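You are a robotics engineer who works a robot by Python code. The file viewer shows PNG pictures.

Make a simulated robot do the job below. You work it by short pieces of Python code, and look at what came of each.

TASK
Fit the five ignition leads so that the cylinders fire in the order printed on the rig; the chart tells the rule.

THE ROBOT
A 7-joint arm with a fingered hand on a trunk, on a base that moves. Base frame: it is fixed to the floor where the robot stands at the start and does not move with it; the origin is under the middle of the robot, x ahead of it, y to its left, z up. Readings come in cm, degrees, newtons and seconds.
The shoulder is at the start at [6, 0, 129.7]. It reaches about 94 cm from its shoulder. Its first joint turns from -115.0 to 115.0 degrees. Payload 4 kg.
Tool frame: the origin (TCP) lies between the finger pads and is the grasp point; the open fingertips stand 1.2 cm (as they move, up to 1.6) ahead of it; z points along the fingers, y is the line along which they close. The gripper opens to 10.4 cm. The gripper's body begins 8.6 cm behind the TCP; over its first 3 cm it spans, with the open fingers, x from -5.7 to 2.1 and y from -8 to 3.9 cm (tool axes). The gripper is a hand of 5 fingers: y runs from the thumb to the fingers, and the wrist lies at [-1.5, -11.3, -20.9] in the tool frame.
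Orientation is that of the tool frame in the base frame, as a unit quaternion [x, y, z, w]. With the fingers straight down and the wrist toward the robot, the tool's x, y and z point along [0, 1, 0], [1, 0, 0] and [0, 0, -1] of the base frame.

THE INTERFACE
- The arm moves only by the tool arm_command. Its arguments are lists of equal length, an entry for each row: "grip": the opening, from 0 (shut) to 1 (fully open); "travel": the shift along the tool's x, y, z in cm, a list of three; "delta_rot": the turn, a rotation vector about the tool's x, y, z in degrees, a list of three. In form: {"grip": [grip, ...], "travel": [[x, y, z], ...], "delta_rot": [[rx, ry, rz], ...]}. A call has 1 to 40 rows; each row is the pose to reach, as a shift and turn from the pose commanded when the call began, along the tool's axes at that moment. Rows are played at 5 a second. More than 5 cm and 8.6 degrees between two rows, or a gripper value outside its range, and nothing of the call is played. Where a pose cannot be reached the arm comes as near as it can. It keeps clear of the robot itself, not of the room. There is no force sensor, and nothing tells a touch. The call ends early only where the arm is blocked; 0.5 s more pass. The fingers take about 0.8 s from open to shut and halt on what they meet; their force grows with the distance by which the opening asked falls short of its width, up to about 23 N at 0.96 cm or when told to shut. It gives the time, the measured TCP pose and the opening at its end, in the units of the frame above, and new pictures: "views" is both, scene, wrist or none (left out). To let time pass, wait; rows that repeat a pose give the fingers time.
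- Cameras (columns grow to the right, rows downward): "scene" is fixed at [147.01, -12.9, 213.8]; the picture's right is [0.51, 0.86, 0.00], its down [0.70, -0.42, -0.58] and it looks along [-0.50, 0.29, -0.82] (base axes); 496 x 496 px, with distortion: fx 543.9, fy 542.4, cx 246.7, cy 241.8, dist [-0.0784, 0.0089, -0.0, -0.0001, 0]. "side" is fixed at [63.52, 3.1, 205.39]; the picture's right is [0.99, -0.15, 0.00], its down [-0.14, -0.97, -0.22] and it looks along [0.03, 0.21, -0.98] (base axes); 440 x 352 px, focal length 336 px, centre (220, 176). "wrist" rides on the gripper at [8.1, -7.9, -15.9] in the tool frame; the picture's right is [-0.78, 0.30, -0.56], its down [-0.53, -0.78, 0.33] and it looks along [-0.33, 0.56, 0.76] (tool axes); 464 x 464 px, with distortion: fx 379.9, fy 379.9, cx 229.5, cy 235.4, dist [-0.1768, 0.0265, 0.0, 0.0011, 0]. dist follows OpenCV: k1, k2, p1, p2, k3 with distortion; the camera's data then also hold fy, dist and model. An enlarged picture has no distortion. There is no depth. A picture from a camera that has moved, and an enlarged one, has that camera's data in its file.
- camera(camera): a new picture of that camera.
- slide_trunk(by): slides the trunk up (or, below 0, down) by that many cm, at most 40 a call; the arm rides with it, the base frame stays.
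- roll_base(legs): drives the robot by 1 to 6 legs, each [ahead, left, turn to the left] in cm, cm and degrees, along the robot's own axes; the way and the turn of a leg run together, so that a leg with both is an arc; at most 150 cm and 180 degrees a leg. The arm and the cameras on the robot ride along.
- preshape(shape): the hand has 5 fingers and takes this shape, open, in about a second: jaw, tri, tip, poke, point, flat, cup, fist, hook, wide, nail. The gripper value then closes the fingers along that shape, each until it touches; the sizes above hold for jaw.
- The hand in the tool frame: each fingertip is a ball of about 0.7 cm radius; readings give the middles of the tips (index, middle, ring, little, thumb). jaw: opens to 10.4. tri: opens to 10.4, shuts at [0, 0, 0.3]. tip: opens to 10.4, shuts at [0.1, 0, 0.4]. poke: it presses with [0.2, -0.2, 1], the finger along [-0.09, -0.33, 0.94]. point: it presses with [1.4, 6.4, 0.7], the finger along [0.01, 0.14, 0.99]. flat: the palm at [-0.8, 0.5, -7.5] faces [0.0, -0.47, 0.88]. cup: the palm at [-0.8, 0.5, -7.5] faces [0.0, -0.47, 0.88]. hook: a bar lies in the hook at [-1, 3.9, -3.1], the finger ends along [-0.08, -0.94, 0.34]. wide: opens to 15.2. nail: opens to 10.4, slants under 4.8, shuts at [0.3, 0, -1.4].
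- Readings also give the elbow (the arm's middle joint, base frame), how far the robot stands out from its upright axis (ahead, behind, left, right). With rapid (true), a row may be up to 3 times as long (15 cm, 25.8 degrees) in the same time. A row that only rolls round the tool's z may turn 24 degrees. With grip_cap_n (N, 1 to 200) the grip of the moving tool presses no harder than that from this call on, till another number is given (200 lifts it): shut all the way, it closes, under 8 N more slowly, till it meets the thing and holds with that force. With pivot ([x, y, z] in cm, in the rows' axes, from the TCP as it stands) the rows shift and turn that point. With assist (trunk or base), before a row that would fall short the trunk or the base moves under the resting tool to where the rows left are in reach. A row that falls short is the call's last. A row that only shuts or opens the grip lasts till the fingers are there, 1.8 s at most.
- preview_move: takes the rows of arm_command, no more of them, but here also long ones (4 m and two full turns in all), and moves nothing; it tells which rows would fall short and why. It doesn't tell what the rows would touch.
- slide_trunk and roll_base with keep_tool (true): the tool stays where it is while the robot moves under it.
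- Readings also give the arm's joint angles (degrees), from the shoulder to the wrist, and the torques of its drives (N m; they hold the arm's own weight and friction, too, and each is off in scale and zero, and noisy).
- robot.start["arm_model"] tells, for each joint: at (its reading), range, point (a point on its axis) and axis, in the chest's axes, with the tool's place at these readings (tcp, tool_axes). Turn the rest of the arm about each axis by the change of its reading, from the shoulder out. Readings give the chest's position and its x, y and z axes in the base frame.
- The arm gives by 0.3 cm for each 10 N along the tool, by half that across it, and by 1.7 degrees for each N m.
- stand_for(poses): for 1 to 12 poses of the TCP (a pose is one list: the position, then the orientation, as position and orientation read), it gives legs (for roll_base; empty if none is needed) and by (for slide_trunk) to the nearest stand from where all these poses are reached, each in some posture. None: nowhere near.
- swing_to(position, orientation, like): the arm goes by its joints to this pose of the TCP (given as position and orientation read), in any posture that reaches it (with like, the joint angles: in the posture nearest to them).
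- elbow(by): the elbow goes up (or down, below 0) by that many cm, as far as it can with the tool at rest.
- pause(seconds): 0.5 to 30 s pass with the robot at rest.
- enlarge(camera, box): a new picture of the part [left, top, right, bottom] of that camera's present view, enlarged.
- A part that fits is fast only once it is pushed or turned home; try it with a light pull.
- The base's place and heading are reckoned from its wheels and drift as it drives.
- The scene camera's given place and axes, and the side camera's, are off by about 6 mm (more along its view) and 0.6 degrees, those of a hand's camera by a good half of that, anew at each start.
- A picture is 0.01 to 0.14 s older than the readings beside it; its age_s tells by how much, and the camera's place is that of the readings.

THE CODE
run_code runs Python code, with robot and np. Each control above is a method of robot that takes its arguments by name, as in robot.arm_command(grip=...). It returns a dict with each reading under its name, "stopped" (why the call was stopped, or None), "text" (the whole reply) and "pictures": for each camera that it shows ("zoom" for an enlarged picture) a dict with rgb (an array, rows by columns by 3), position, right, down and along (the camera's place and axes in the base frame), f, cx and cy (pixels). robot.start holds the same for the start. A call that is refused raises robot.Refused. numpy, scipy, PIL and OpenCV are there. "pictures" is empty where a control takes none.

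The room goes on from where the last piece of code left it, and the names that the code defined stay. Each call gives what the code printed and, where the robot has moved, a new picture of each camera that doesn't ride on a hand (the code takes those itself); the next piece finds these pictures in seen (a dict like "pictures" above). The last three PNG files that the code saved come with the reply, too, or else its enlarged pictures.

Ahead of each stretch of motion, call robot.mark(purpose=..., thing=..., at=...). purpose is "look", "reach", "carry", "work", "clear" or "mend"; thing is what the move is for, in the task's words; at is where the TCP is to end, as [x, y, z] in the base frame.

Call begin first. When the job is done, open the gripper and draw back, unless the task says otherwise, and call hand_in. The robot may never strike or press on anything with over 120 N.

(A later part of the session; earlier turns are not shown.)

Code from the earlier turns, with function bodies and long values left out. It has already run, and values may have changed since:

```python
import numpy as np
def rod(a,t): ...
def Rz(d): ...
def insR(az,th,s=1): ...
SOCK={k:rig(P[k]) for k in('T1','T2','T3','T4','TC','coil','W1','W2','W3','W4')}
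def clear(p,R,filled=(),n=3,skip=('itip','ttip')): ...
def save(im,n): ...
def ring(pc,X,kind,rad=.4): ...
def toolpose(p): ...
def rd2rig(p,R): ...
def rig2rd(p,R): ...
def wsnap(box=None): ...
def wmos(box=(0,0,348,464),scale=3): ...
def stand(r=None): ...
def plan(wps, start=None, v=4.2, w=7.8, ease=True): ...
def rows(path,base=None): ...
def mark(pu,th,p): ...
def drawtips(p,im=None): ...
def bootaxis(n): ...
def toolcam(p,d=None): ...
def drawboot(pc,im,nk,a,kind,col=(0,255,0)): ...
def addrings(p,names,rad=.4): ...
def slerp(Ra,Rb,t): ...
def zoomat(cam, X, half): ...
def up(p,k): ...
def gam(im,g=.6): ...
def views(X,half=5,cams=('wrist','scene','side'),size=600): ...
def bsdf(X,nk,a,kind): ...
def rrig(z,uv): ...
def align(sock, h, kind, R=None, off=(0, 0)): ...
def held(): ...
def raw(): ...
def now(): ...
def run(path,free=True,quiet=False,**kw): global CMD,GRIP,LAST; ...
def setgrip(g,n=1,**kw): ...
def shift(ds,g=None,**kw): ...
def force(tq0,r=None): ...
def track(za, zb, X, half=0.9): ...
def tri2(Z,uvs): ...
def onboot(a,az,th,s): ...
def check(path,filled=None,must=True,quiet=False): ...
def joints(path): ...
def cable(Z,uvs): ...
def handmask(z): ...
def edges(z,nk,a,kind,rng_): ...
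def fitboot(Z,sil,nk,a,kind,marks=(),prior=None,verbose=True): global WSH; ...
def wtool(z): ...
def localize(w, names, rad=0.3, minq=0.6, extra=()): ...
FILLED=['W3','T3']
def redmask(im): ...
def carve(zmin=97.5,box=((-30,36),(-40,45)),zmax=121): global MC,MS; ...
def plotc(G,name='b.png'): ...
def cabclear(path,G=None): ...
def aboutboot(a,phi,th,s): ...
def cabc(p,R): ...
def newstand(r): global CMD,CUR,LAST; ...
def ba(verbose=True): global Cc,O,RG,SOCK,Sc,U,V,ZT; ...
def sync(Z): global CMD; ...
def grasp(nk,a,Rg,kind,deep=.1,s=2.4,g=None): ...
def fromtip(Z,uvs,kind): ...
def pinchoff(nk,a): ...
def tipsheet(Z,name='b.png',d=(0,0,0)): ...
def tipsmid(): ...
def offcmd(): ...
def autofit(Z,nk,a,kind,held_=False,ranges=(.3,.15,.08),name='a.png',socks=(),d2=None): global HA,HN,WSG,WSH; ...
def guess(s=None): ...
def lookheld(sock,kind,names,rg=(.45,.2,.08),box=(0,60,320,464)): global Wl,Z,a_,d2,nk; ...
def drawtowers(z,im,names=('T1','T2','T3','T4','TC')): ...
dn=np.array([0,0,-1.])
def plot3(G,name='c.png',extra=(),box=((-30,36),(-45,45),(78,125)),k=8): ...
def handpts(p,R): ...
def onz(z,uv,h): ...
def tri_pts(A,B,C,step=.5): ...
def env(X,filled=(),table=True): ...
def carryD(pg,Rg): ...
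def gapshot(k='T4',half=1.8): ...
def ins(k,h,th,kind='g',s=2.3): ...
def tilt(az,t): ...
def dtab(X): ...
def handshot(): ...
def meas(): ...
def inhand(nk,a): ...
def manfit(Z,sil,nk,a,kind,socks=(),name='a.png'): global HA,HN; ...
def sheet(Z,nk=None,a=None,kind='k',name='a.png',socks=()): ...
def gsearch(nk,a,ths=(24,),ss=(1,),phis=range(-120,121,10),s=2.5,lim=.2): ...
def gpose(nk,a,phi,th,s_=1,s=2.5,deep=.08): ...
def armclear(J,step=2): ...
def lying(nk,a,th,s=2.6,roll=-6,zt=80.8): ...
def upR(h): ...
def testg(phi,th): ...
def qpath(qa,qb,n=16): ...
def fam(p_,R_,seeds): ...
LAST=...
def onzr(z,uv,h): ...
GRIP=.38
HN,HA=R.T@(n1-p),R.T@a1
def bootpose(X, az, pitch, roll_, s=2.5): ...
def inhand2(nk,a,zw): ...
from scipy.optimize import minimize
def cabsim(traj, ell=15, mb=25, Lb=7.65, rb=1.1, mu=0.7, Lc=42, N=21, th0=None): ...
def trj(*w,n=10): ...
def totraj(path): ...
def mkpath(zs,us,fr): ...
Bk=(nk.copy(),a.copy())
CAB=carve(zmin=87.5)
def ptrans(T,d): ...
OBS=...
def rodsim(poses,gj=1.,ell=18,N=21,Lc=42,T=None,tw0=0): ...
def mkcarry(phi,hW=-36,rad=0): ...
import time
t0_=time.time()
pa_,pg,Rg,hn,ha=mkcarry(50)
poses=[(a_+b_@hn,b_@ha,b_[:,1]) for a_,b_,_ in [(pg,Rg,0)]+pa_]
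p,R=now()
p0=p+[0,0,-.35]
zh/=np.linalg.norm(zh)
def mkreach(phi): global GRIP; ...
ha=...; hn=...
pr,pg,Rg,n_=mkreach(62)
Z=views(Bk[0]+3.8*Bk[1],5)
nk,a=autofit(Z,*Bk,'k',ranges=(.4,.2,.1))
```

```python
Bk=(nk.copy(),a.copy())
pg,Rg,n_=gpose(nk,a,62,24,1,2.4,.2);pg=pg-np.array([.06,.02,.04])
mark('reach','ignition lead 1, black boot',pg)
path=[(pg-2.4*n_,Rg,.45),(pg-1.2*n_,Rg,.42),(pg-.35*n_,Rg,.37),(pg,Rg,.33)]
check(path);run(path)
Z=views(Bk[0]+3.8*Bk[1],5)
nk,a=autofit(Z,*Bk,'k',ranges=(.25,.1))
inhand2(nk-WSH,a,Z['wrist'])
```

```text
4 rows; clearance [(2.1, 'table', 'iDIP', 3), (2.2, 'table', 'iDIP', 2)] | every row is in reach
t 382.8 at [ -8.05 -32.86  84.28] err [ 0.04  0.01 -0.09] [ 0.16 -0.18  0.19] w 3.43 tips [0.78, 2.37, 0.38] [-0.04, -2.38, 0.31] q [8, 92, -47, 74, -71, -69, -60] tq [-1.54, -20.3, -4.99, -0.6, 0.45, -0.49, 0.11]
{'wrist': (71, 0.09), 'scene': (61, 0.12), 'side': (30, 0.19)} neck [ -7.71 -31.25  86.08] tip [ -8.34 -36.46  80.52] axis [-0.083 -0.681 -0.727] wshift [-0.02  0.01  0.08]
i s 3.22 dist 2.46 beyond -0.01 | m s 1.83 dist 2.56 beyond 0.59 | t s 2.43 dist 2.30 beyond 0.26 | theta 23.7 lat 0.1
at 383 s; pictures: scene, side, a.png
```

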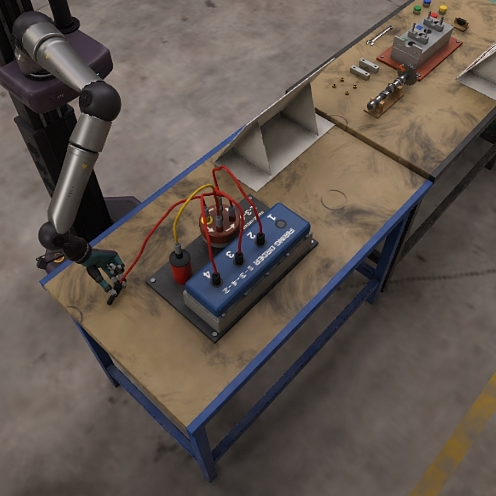

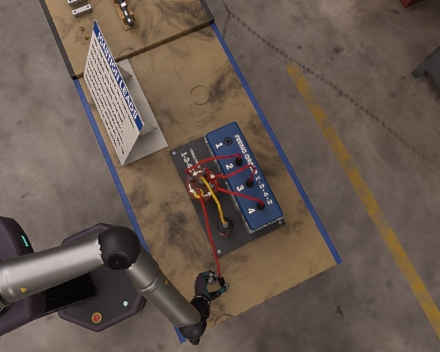

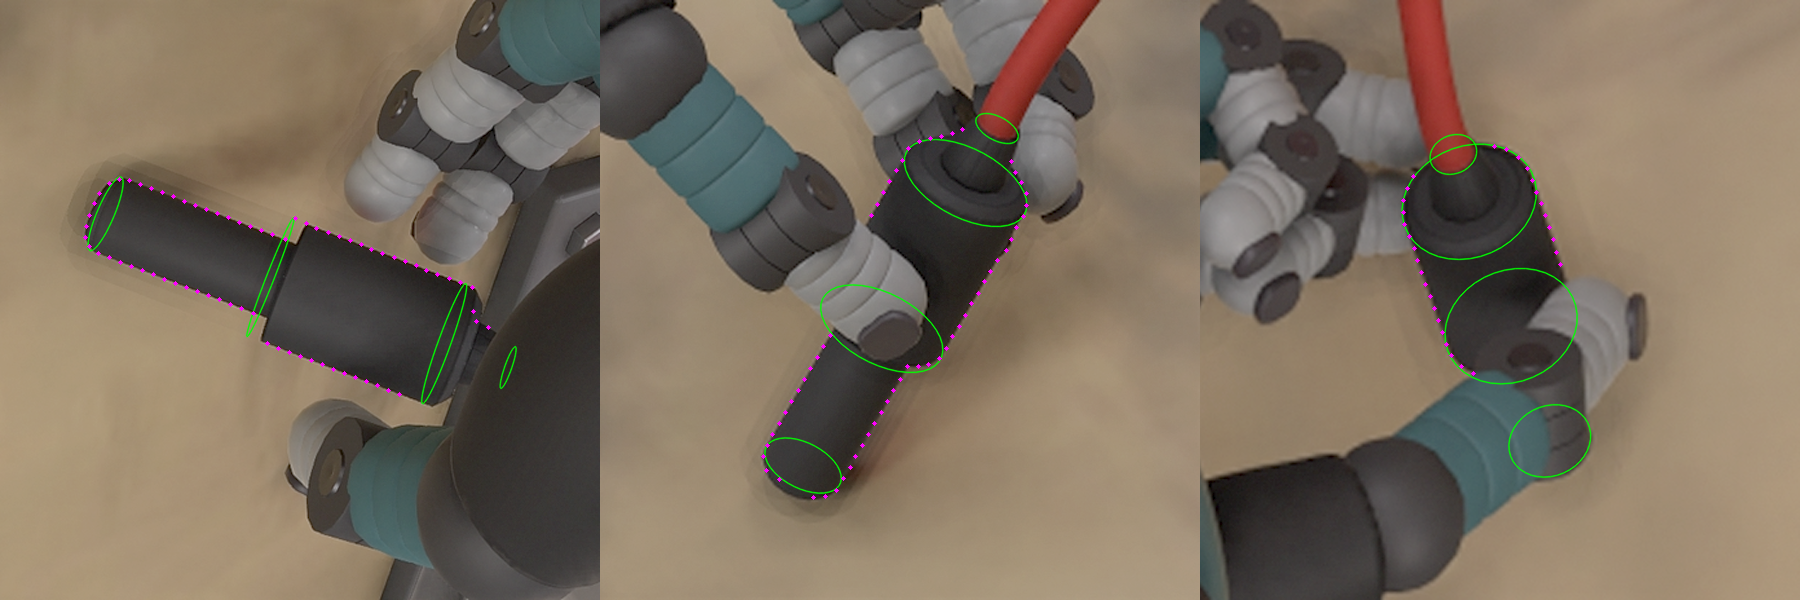

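```python
p,R=now()
run([(p+.04*n_,R,0)])
h0=handshot()
Z=views(Bk[0]+3.8*Bk[1],5)
nk,a=autofit(Z,nk,a,'k',held_=True,ranges=(.35,.2,.1))
inhand2(nk-WSH,a,Z['wrist'])
h1=handshot();save(np.hstack([h0,h1]),'b.png')
```

```text
t 384.3 at [ -7.95 -32.85  84.22] err [ 0.09  0.01 -0.11] [ 0.15 -0.18  0.05] w 1.61 tips [0.95, 1.38, 0.45] [-0.11, -1.45, 0.19] q [8, 92, -47, 74, -71, -69, -60] tq [-1.24, -20.68, -4.69, -0.8, 0.32, -0.6, 0.07]
{'wrist': (59, 0.09), 'scene': (62, 0.13), 'side': (36, 0.11)} neck [ -8.02 -31.22  86.09] tip [ -7.89 -36.49  80.54] axis [ 0.018 -0.688 -0.725] wshift [ 0.02 -0.02  0.05]
pinch s 2.57 off [ 0.19 -0.01 -0.34] axis in tool [ 0.875 -0.045  0.482] tipline 0.026
i s 3.46 dist 1.45 beyond 0.07 | m s 1.75 dist 1.63 beyond 0.77 | t s 2.53 dist 1.47 beyond 0.35 | theta 28.8 lat -2.6
at 384 s; pictures: scene, side, a.png, b.png
```

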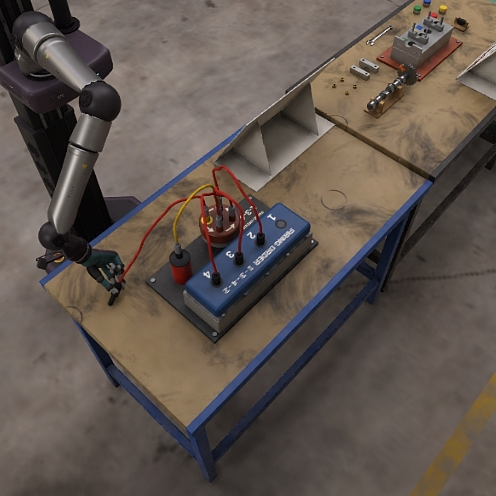

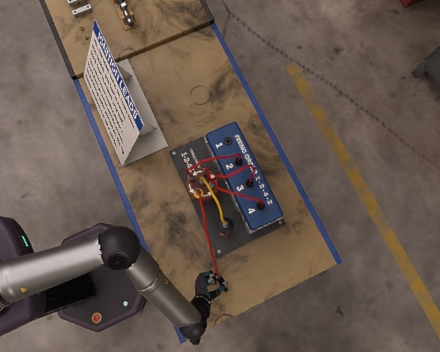

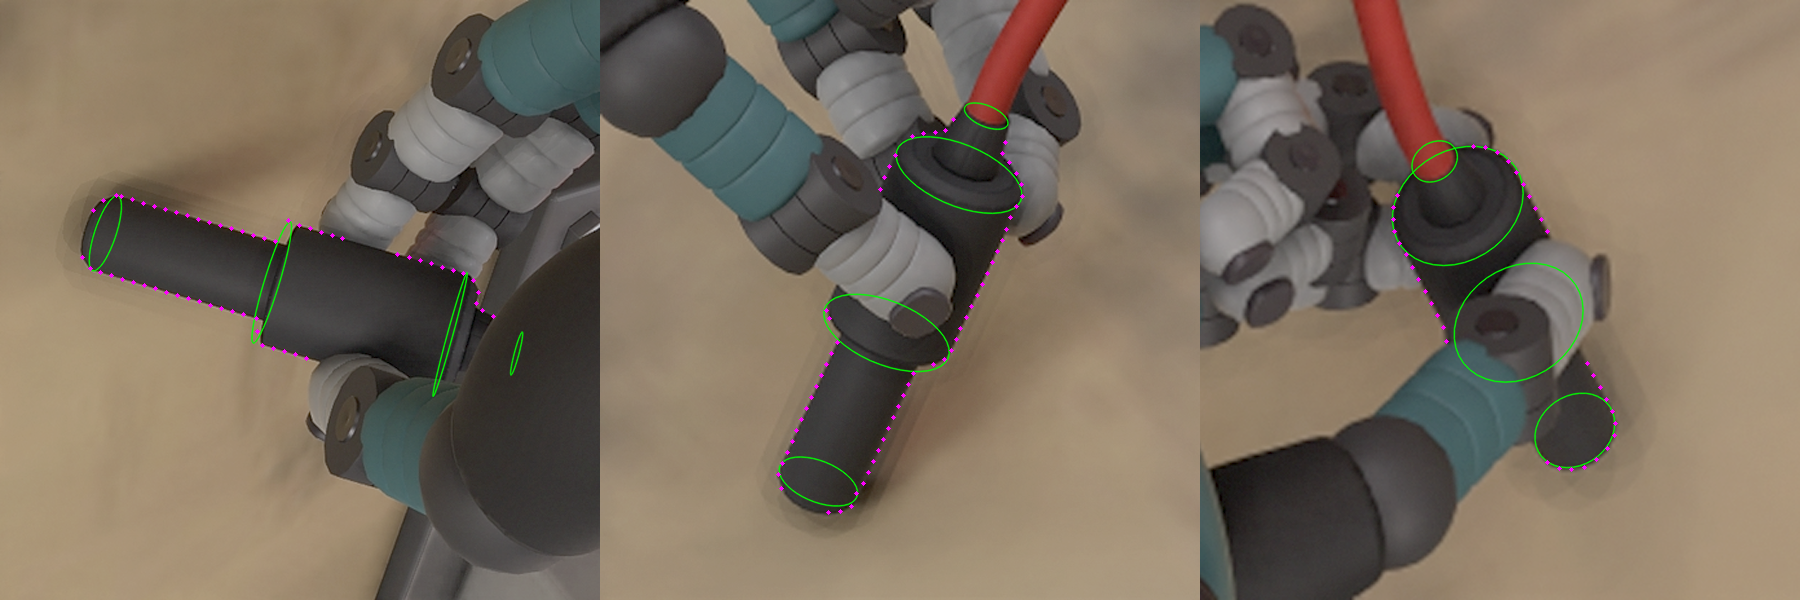

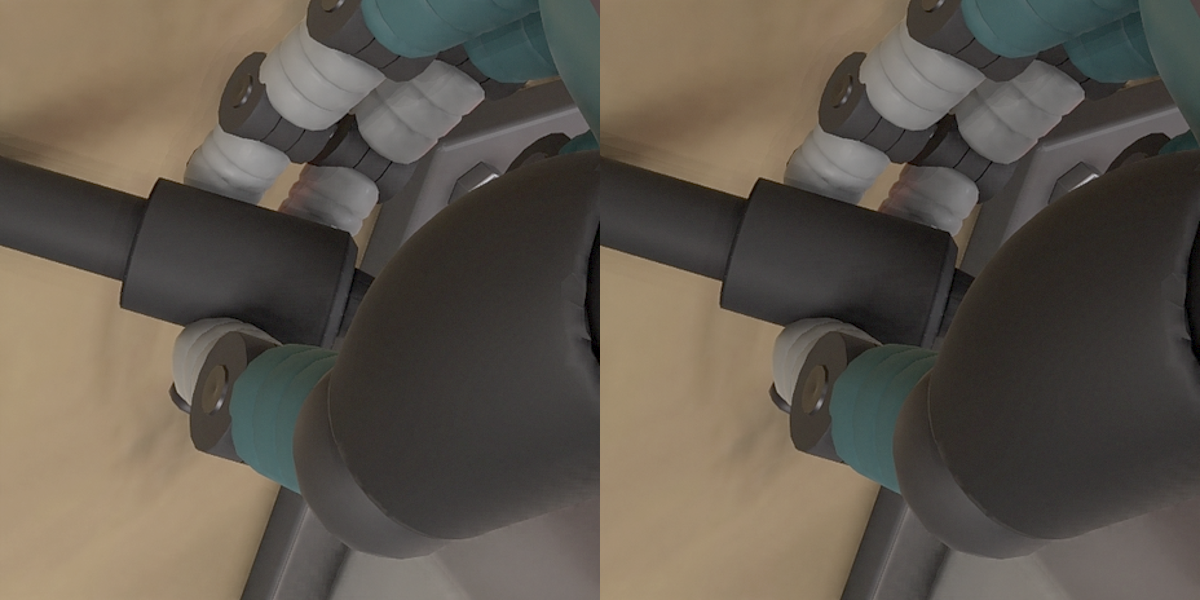

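```python
p,R=now()
pe,Re=align('W1',1.3,'k',insR(-35,29,1))
U=lambda h:Rz(h+35)@Re
c=np.cross(R@HA,dn);Ru=rod(c/np.linalg.norm(c),np.arccos(-(R@HA)[2]))@R;h0_=np.degrees(np.arctan2(Ru[1,2],Ru[0,2]));print(h0_)
w=[(p+[-1.2,2.5,3.8],slerp(R,U(h0_),.28),0,2.6),(np.array([-13.5,-22,94]),slerp(R,U(h0_*.6),.9),0),(np.array([-16.,-10,99.5]),U(3),0),(np.array([-14.5,2.5,102]),U(-13),0),(np.array([-6,9.5,103]),U(-25),0),(np.array([5,11,103]),U(-33),0),(pe+[-1.6,.3,1.6],Re,0,2.4),(pe,Re,0,1.4)]
path=plan(w,v=3.8)
pb,_=align('W1',-4.4,'k',Re)
check(path+[((pe+pb)/2,Re,0),(pb,Re,0)])
CAB2=CAB[~((CAB[:,1]<-4)&(CAB[:,0]<-1.5))]
cabclear(path,CAB2)
print([clear(a_,b_,FILLED,1,skip=())[0] for a_,b_,_ in path])
print(clear(align('W1',-3.6,'k',Re)[0],Re,FILLED,4,skip=()))
print([(a_+b_@(HN+7.65*HA)).round(0).tolist() for a_,b_,_ in path][::2])
J=joints(path);armclear(J,3)
```

```text
24.72034140123509
28 rows; clearance [(0.0, 'cover', 'iDIP', 27), (2.9, 'cover', 'iDIP', 26)] | every row is in reach
cable: 12.9lP 13.4mD 13.2mD 13.0itip 13.4itip 14.0ttip 15.0ttip 15.1ttip 14.6itip 13.4itip 12.6itip 11.7itip 10.4itip 9.3itip 7.2ttip 5.5ttip 4.6ttip 4.7tIP 5.8tP 5.3ttip 4.8tIP 5.0tP 4.9ttip 4.4f2 4.0wr 3.9wr
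[(2.8, 'table', 'itip'), (5.0, 'table', 'itip'), (7.0, 'table', 'itip'), (8.7, 'table', 'itip'), (10.4, 'table', 'itip'), (12.0, 'coilb', 'itip'), (12.2, 'coilb', 'ttip'), (13.0, 'coilb', 'ttip'), (14.2, 'coilb', 'ttip'), (13.0, 'T1', 'itip'), (12.0, 'T1', 'itip'), (11.8, 'T1', 'ttip'), (10.9, 'T2', 'itip'), (10.0, 'T2', 'itip'), (8.1, 'T2', 'ttip'), (6.4, 'T2', 'ttip'), (4.8, 'chart', 'iM'), (4.8, 'chart', 'p2'), (5.2, 'chart', 'p2'), (5.7, 'chart', 'cam'), (5.2, 'chart', 'cam'), (5.5, 'chart', 'cam'), (6.4, 'chart', 'cam'), (5.9, 'cover', 'itip'), (5.3, 'cover', 'itip'), (5.0, 'cover', 'itip')]
[(0.1, 'cover', 'itip'), (4.3, 'T2', 'f2'), (4.8, 'T4', 'f1'), (4.8, 'head', 'itip')]
[[-8.0, -36.0, 81.0], [-10.0, -32.0, 85.0], [-12.0, -26.0, 87.0], [-14.0, -20.0, 90.0], [-16.0, -13.0, 93.0], [-16.0, -6.0, 95.0], [-15.0, 1.0, 97.0], [-11.0, 7.0, 97.0], [-4.0, 10.0, 98.0], [3.0, 11.0, 98.0], [8.0, 11.0, 97.0], [13.0, 10.0, 96.0], [14.0, 10.0, 94.0]]
el[-25, -13, 128] ch38 tb19 cab17 | el[-26, -15, 132] ch42 tb21 cab21 | el[-26, -14, 136] ch44 tb21 cab22 | el[-27, -8, 142] ch41 tb25 cab24 | el[-30, -1, 147] ch32 tb27 cab26 | el[-33, 4, 149] ch21 tb28 cab20 | el[-32, 5, 146] ch10 tb28 cab12 | el[-30, 5, 142] ch7 tb27 cab6 | el[-28, 5, 138] ch6 tb24 cab3
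at 384 s; pictures: scene, side
```

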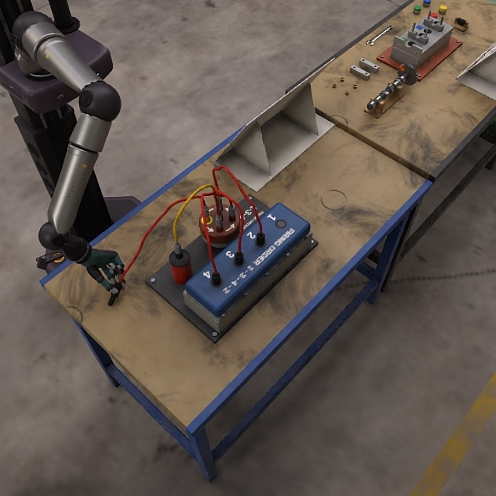

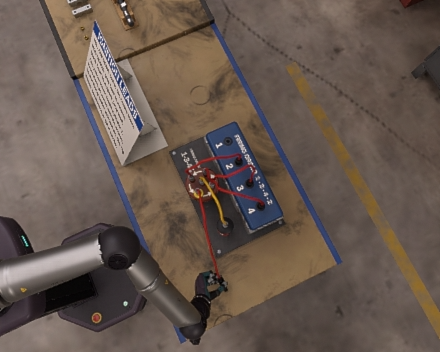

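```python
mark('carry','ignition lead 1, black boot to well 1',pe)
path=plan(w[:5],v=3.8);check(path);run(path)
h2=handshot();save(np.hstack([h1,h2]),'a.png')
Zq=views(np.array([0,0,101.]),20,cams=('scene','side'),size=800)
save(np.hstack([gam(z['rgb']) for z in Zq.values()]),'b.png')
```

```text
18 rows; clearance [(3.2, 'table', 'iDIP', 0), (5.3, 'table', 'iDIP', 1)] | every row is in reach
t 389.2 at [ -5.94   9.47 103.  ] err [ 0.06 -0.03 -0.  ] [-0.13  0.21  0.24] w 1.36 tips [0.66, 1.4, 0.53] [0.02, -1.45, 0.31] q [-25, 56, -3, 113, 7, -58, -68] tq [-1.09, -18.09, -0.57, -2.41, -0.19, -1.24, 0.13]
at 390 s; pictures: scene, side, a.png, b.png
```

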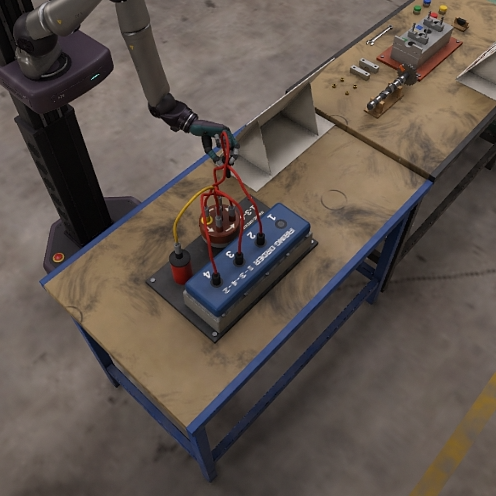

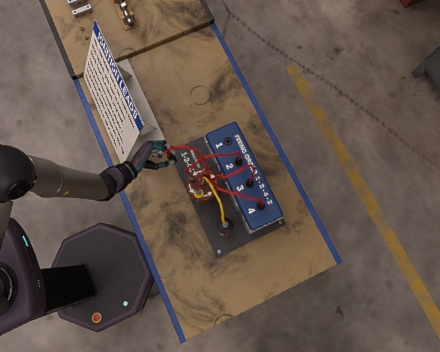

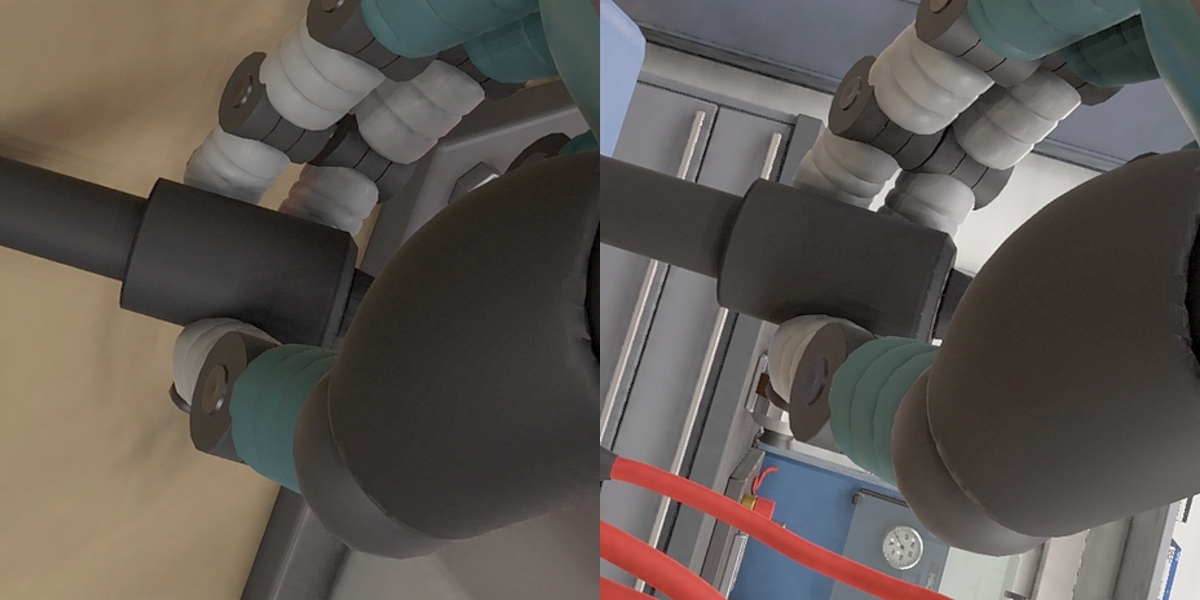

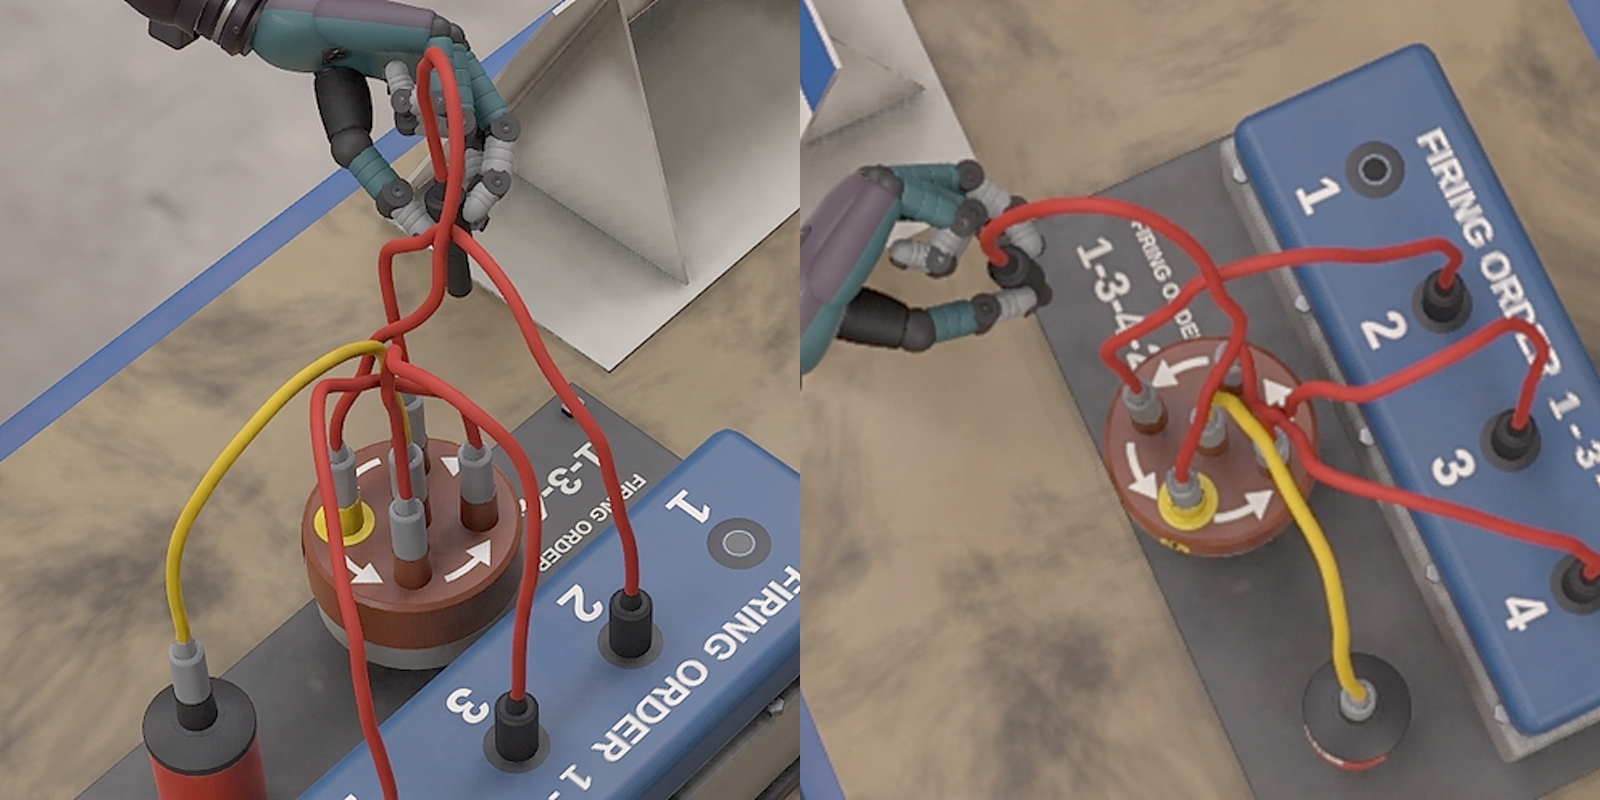

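```python
path=plan(w[5:],v=3.6);check(path);run(path)
h3=handshot();save(np.hstack([h2,h3]),'b.png')
nk,a=held()
Z=views(nk+5*a,5)
sheet(Z,nk,a,'k','a.png',('W1',))
```

```text
11 rows; clearance [(4.6, 'chart', 'iM', 1), (4.7, 'chart', 'p2', 2)] | every row is in reach
t 394.8 at [14.56  9.71 98.86] err [ 0.04 -0.09 -0.18] [-0.14  0.04 -0.13] w 1.21 tips [0.85, 1.51, 0.51] [-0.25, -1.26, 0.12] q [-22, 77, -7, 64, 22, -30, -77] tq [-0.54, -24.09, -1.49, -5.37, -0.24, -1.18, 0.12]
at 395 s; pictures: scene, side, b.png, a.png
```

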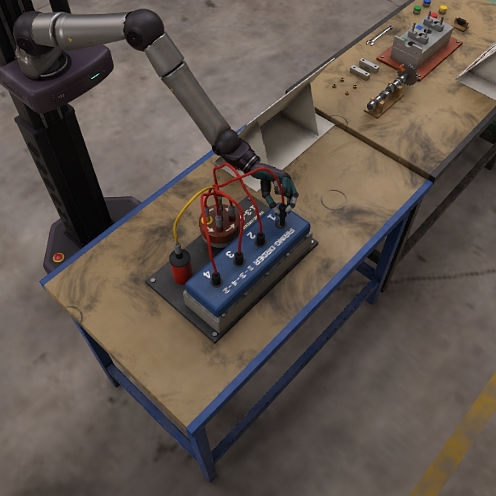

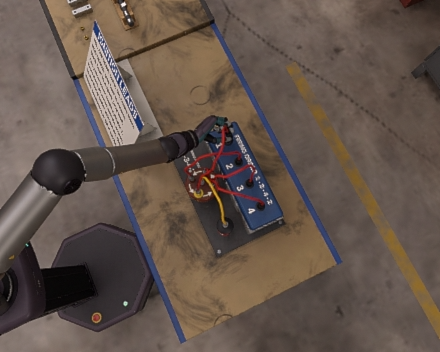

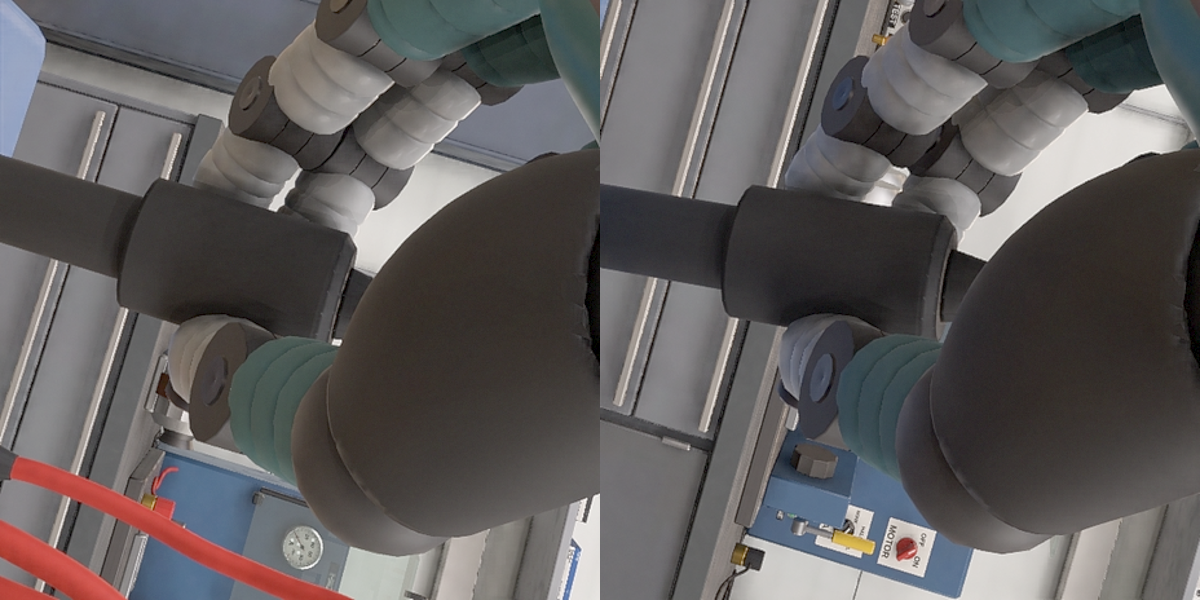

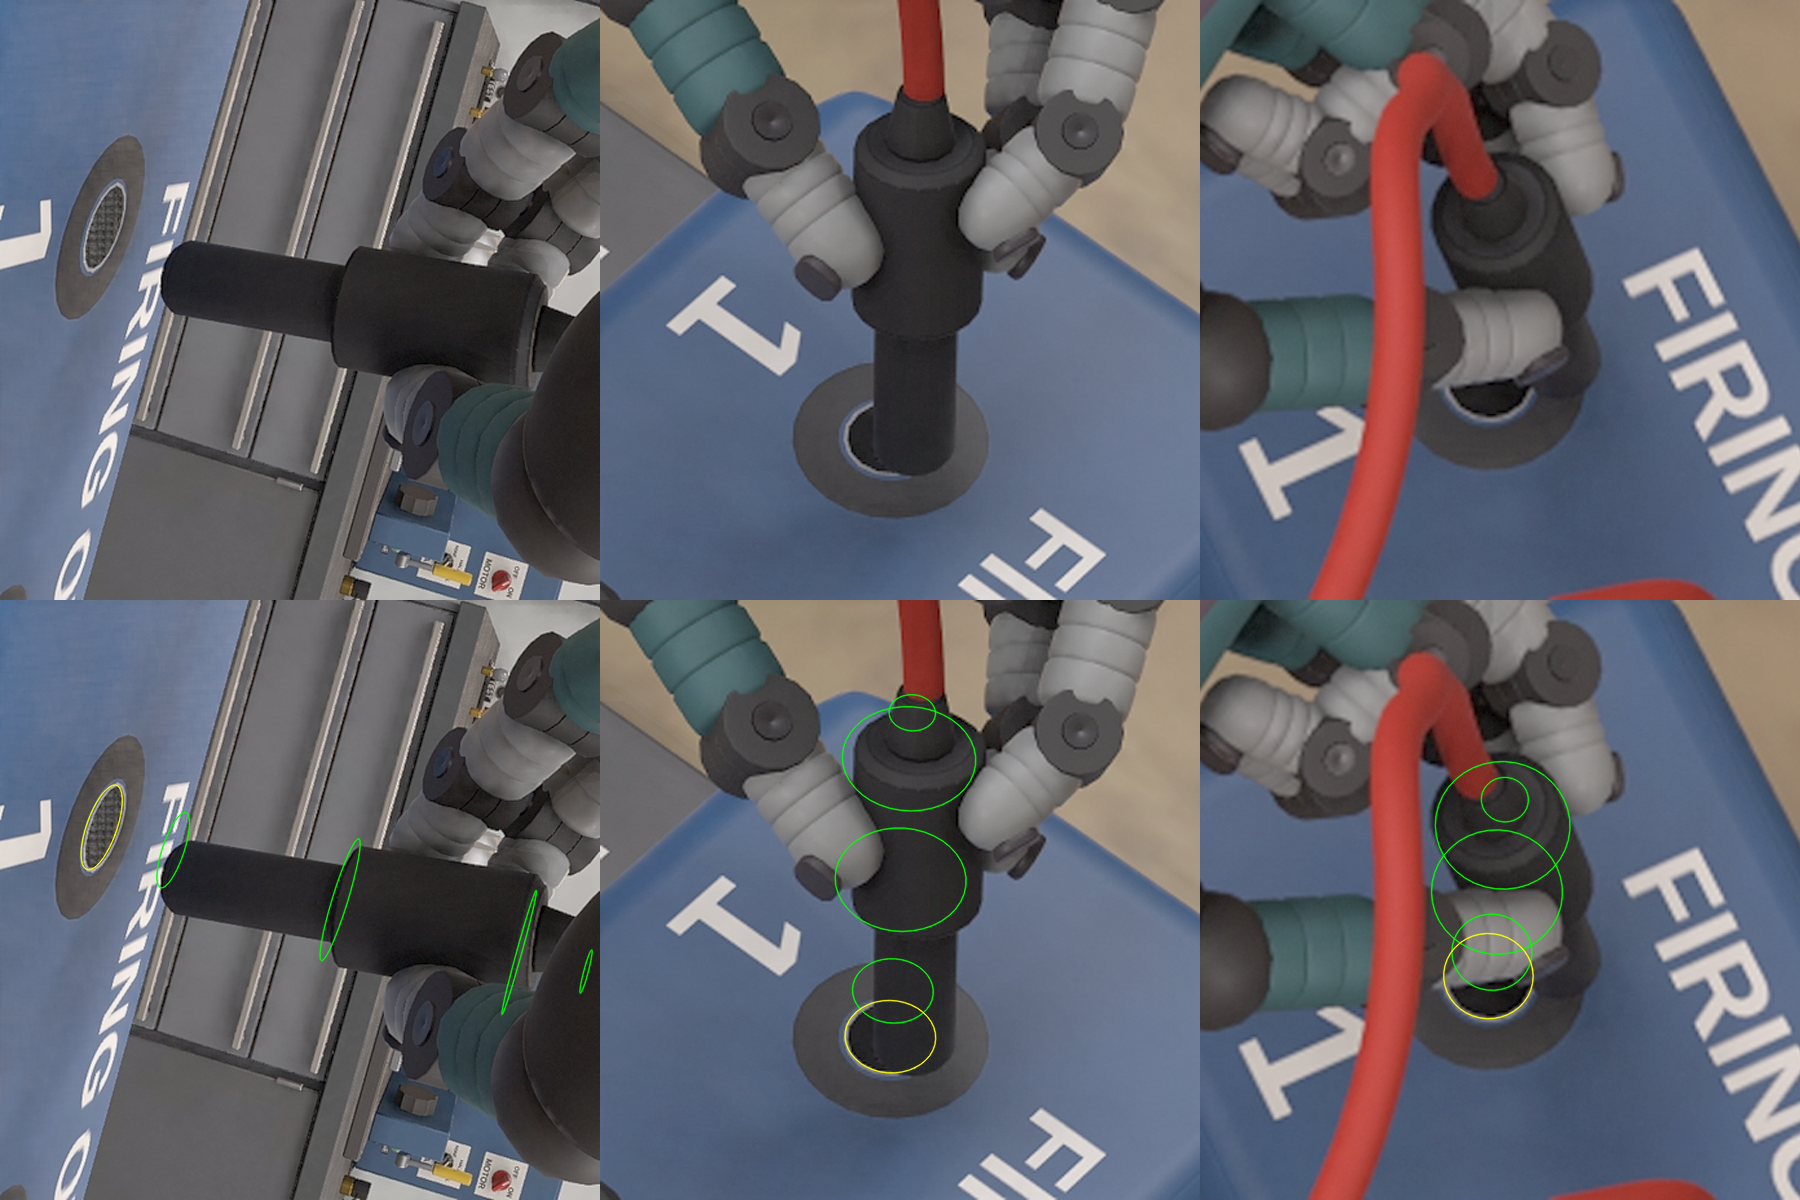

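```python
tp,e2=tri2(Z,{'wrist':(172,277),'scene':(314,446)});r1,e1=tri2(Z,{'scene':(319,152),'side':(297,207)});print(tp,r1,e1,e2,np.linalg.norm(tp-r1))
a1=(tp-r1)/np.linalg.norm(tp-r1)
nk,a=autofit(Z,tp-7.65*a1,a1,'k',held_=True,ranges=(.25,.12,.08),socks=('W1',))
inhand2(nk-WSH,a,Z['wrist'])
h4=handshot();save(np.hstack([h3,h4]),'b.png')
p1,R1=align('W1',.7,'k');print(clear(align('W1',-3.6,'k')[0],R1,FILLED,4,skip=()))
```

```text
[15.47666721  9.08081022 93.72269746] [ 14.54029971   9.99820133 100.17921401] [0.04, 0.04] [0.06, 0.06] 6.588246849247227
{'wrist': (52, 0.1), 'scene': (53, 0.13), 'side': (33, 0.12)} neck [ 14.31  10.17 101.22] tip [15.54  9.04 93.76] axis [ 0.16  -0.147 -0.976] wshift [ 0.   -0.01  0.01]
tip - W1 [ 1.05 -0.7   1.24]
pinch s 2.4 off [ 0.21  0.07 -0.23] axis in tool [ 0.748 -0.07   0.66 ] tipline 0.06
i s 3.20 dist 1.45 beyond -0.16 | m s 1.75 dist 1.39 beyond 0.87 | t s 2.32 dist 1.43 beyond 0.27 | theta 41.3 lat -4.0
[(0.4, 'cover', 'itip'), (4.1, 'T4', 'f1'), (4.5, 'T2', 'f2'), (5.1, 'W2', 'ttip')]
at 395 s; pictures: a.png, b.png
```

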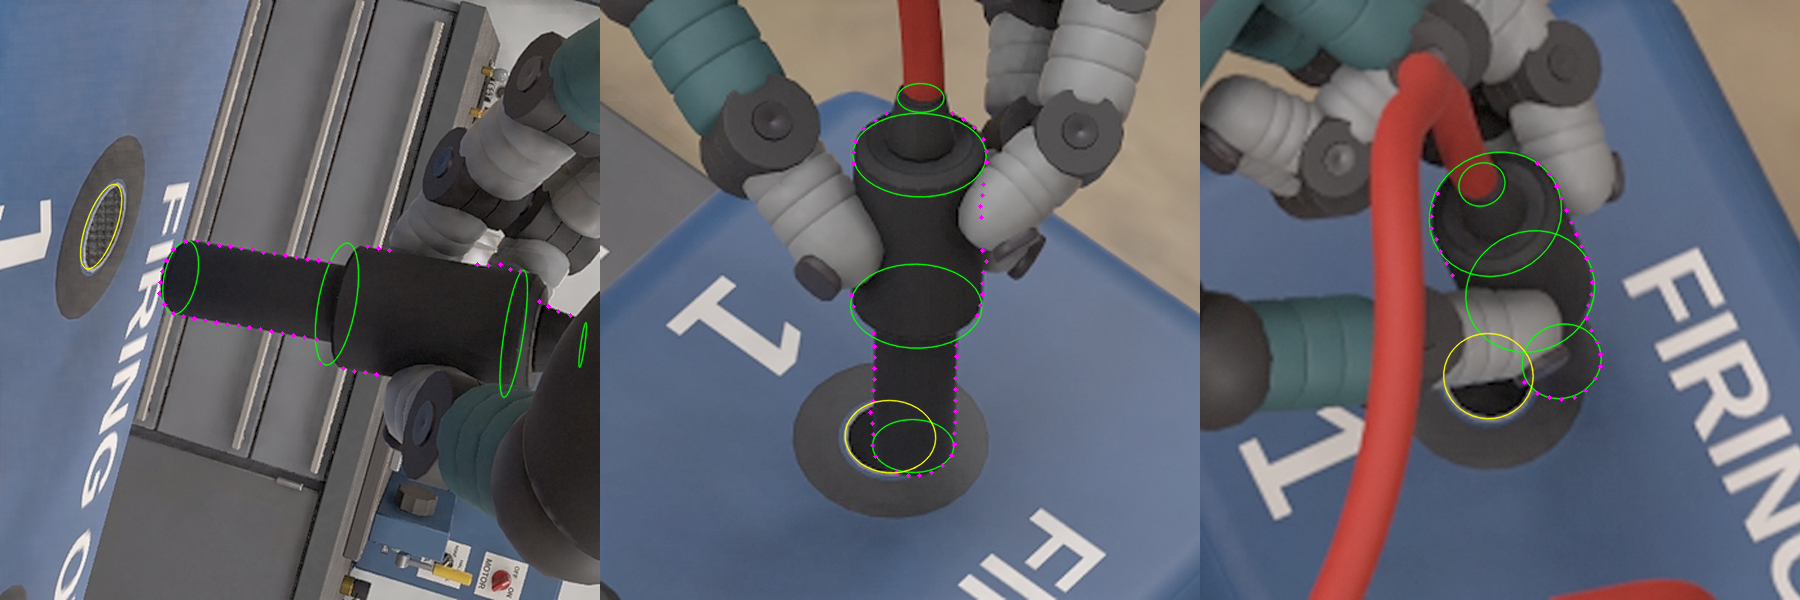

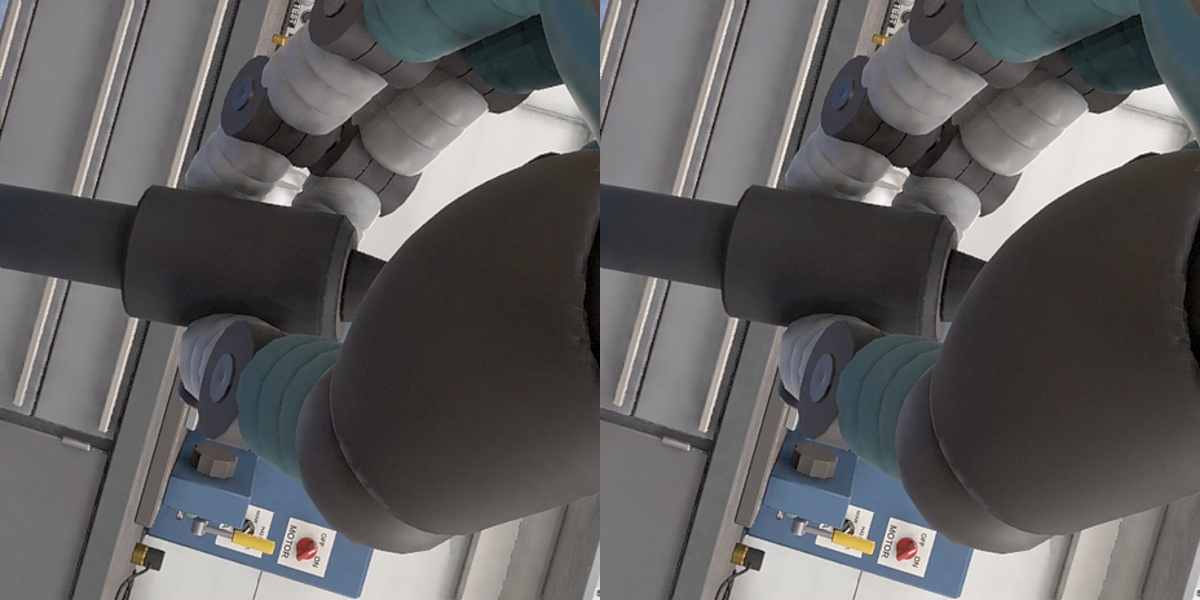

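```python
p,R=now()
p1,R1=align('W1',.6,'k')
t0=p+R@(HN+7.65*HA);t1=SOCK['W1']+[0,0,.6]
path=[]
for f in (.3,.75,1):
    Ri=slerp(R,R1,f);path.append((t0+(t1-t0)*[f,f,f**2]-Ri@(HN+7.65*HA),Ri,0))
mark('carry','ignition lead 1, black boot into well 1',p1)
check(path);run(path,free=False)
nk,a=held()
Z=views(nk+5*a,5)
nk,a=autofit(Z,nk,a,'k',held_=True,ranges=(.25,.12,.08),socks=('W1',))
inhand2(nk-WSH,a,Z['wrist'])
```

```text
3 rows; clearance [(5.7, 'cover', 'iDIP', 2), (5.8, 'cover', 'iDIP', 0)] | every row is in reach
t 395.8 at [14.4   9.71 98.39] err [ 0.06  0.03 -0.1 ] [-0.3  -0.12 -0.25] w 1.21 tips [0.85, 1.51, 0.51] [-0.25, -1.26, 0.12] q [-16, 74, 0, 64, 15, -20, -70] tq [-0.62, -24.99, -0.44, -5.75, -0.2, -1.14, 0.13]
{'wrist': (54, 0.05), 'scene': (35, 0.07), 'side': (8, 0.22)} neck [ 14.54   9.69 100.77] tip [14.55  9.7  93.12] axis [ 0.002  0.001 -1.   ] wshift [ 0.   -0.15  0.05]
tip - W1 [ 0.06 -0.04  0.61]
pinch s 2.36 off [ 0.17  0.09 -0.19] axis in tool [ 0.751 -0.066  0.657] tipline 0.064
i s 3.18 dist 1.43 beyond -0.22 | m s 1.72 dist 1.33 beyond 0.81 | t s 2.28 dist 1.43 beyond 0.21 | theta 41.1 lat -3.8
at 396 s; pictures: scene, side, a.png
```

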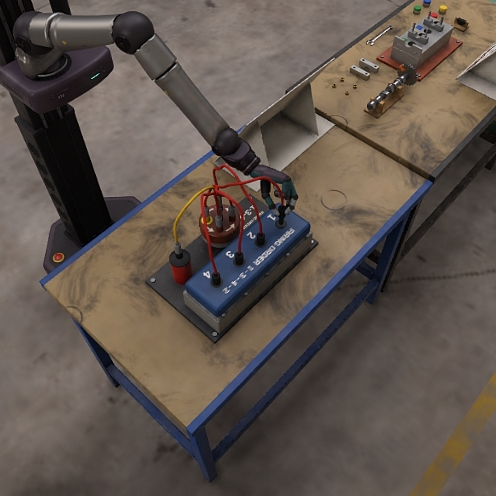

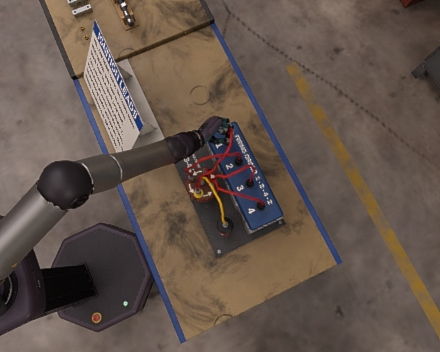

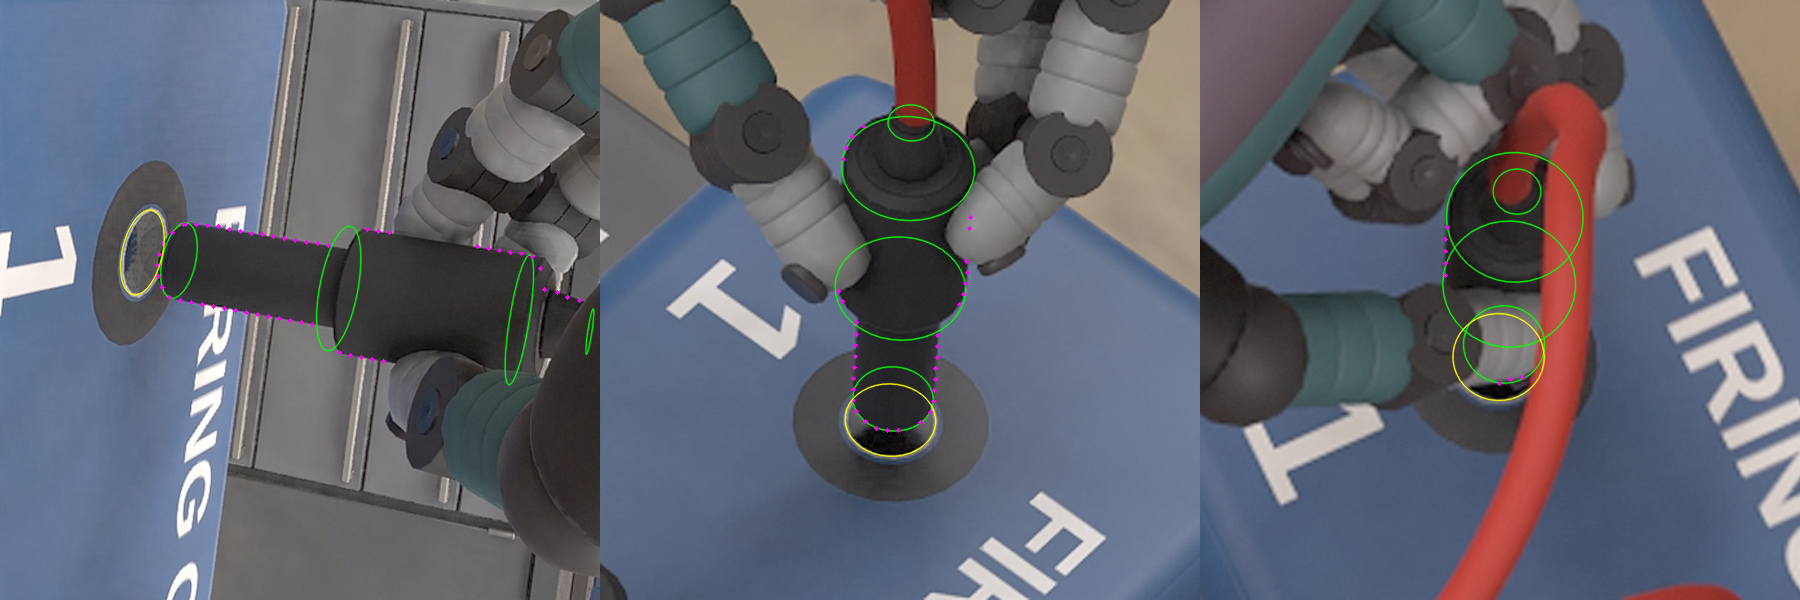

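```python
TQ0=np.array(LAST['joint torques'])
p,R=now();mark('carry','ignition lead 1, black boot into well 1',p+[-.04,.02,-1.3])
shift([[-.04,.02,-d] for d in (.45,.9,1.3)])
print(force(TQ0))
Z=views(SOCK['W1']+[0,0,2],4.5,cams=('wrist','scene'));save(np.hstack([gam(z['rgb']) for z in Z.values()]),'a.png')
```

```text
t 397.1 at [14.38  9.68 97.19] err [ 0.08 -0.03  0.  ] [-0.27 -0.1  -0.25] w 1.21 tips [0.85, 1.51, 0.51] [-0.25, -1.26, 0.12] q [-16, 76, 0, 62, 14, -20, -70] tq [-0.83, -24.62, -0.06, -5.54, -0.19, -1.27, 0.11]
[ 0.4 -0.2 -0.5]
at 397 s; pictures: scene, side, a.png
```

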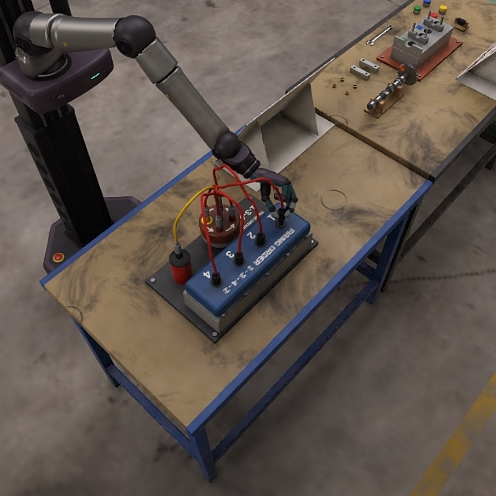

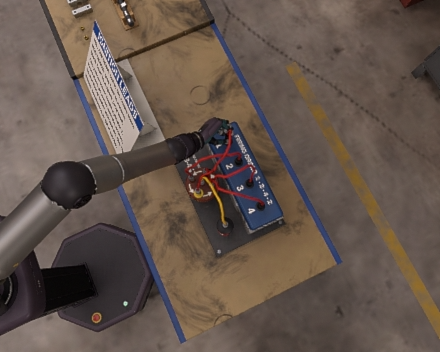

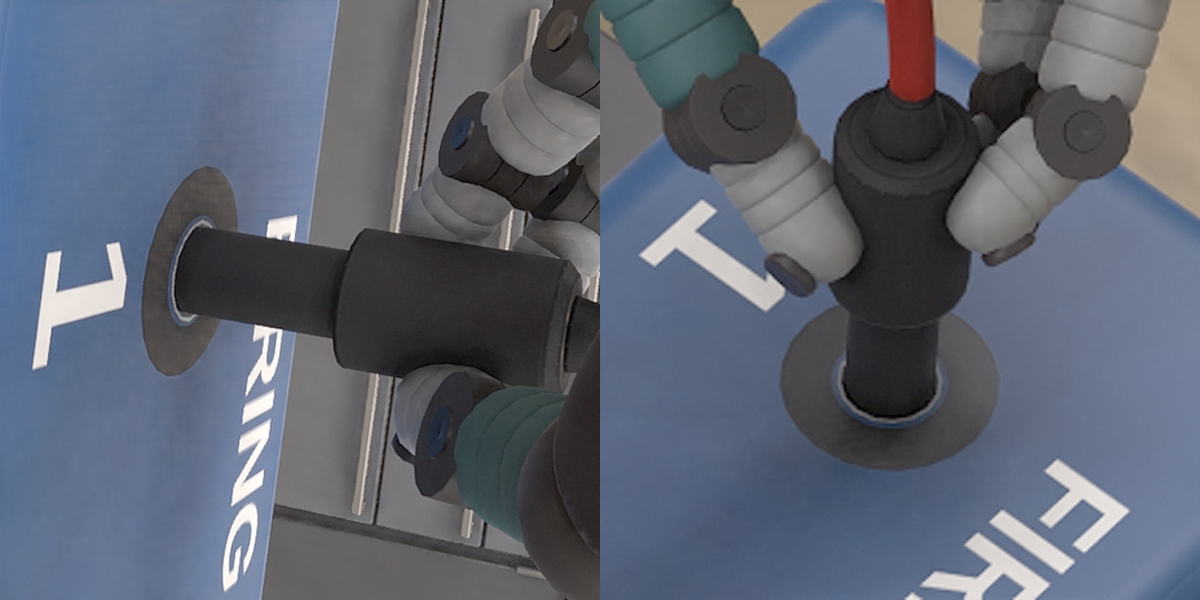

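```python
p,R=now()
mark('work','ignition lead 1, press the black boot home in well 1',p+[0,0,-3.8])
shift([[0,0,-d] for d in (.6,1.4,2.1,2.7,3.1,3.5,3.8)])
print(force(TQ0))
g0=gapshot('W1',2.5);hh=handshot()
Z=views(SOCK['W1']+[0,0,1.5],4)
save(np.hstack([g0,gam(Z['scene']['rgb']),hh]),'a.png')
```

```text
t 398.8 at [14.56  9.82 94.63] err [0.26 0.11 1.24] [-0.07 -1.16 -0.26] w 1.27 tips [0.82, 1.32, 0.43] [-0.58, -1.46, 0.22] q [-15, 80, 2, 59, 14, -22, -71] tq [-0.93, -9.87, 0.05, 1.07, 0.19, 2.3, 0.39]
[-5.8 -1.5 21.9]
at 399 s; pictures: scene, side, a.png
```

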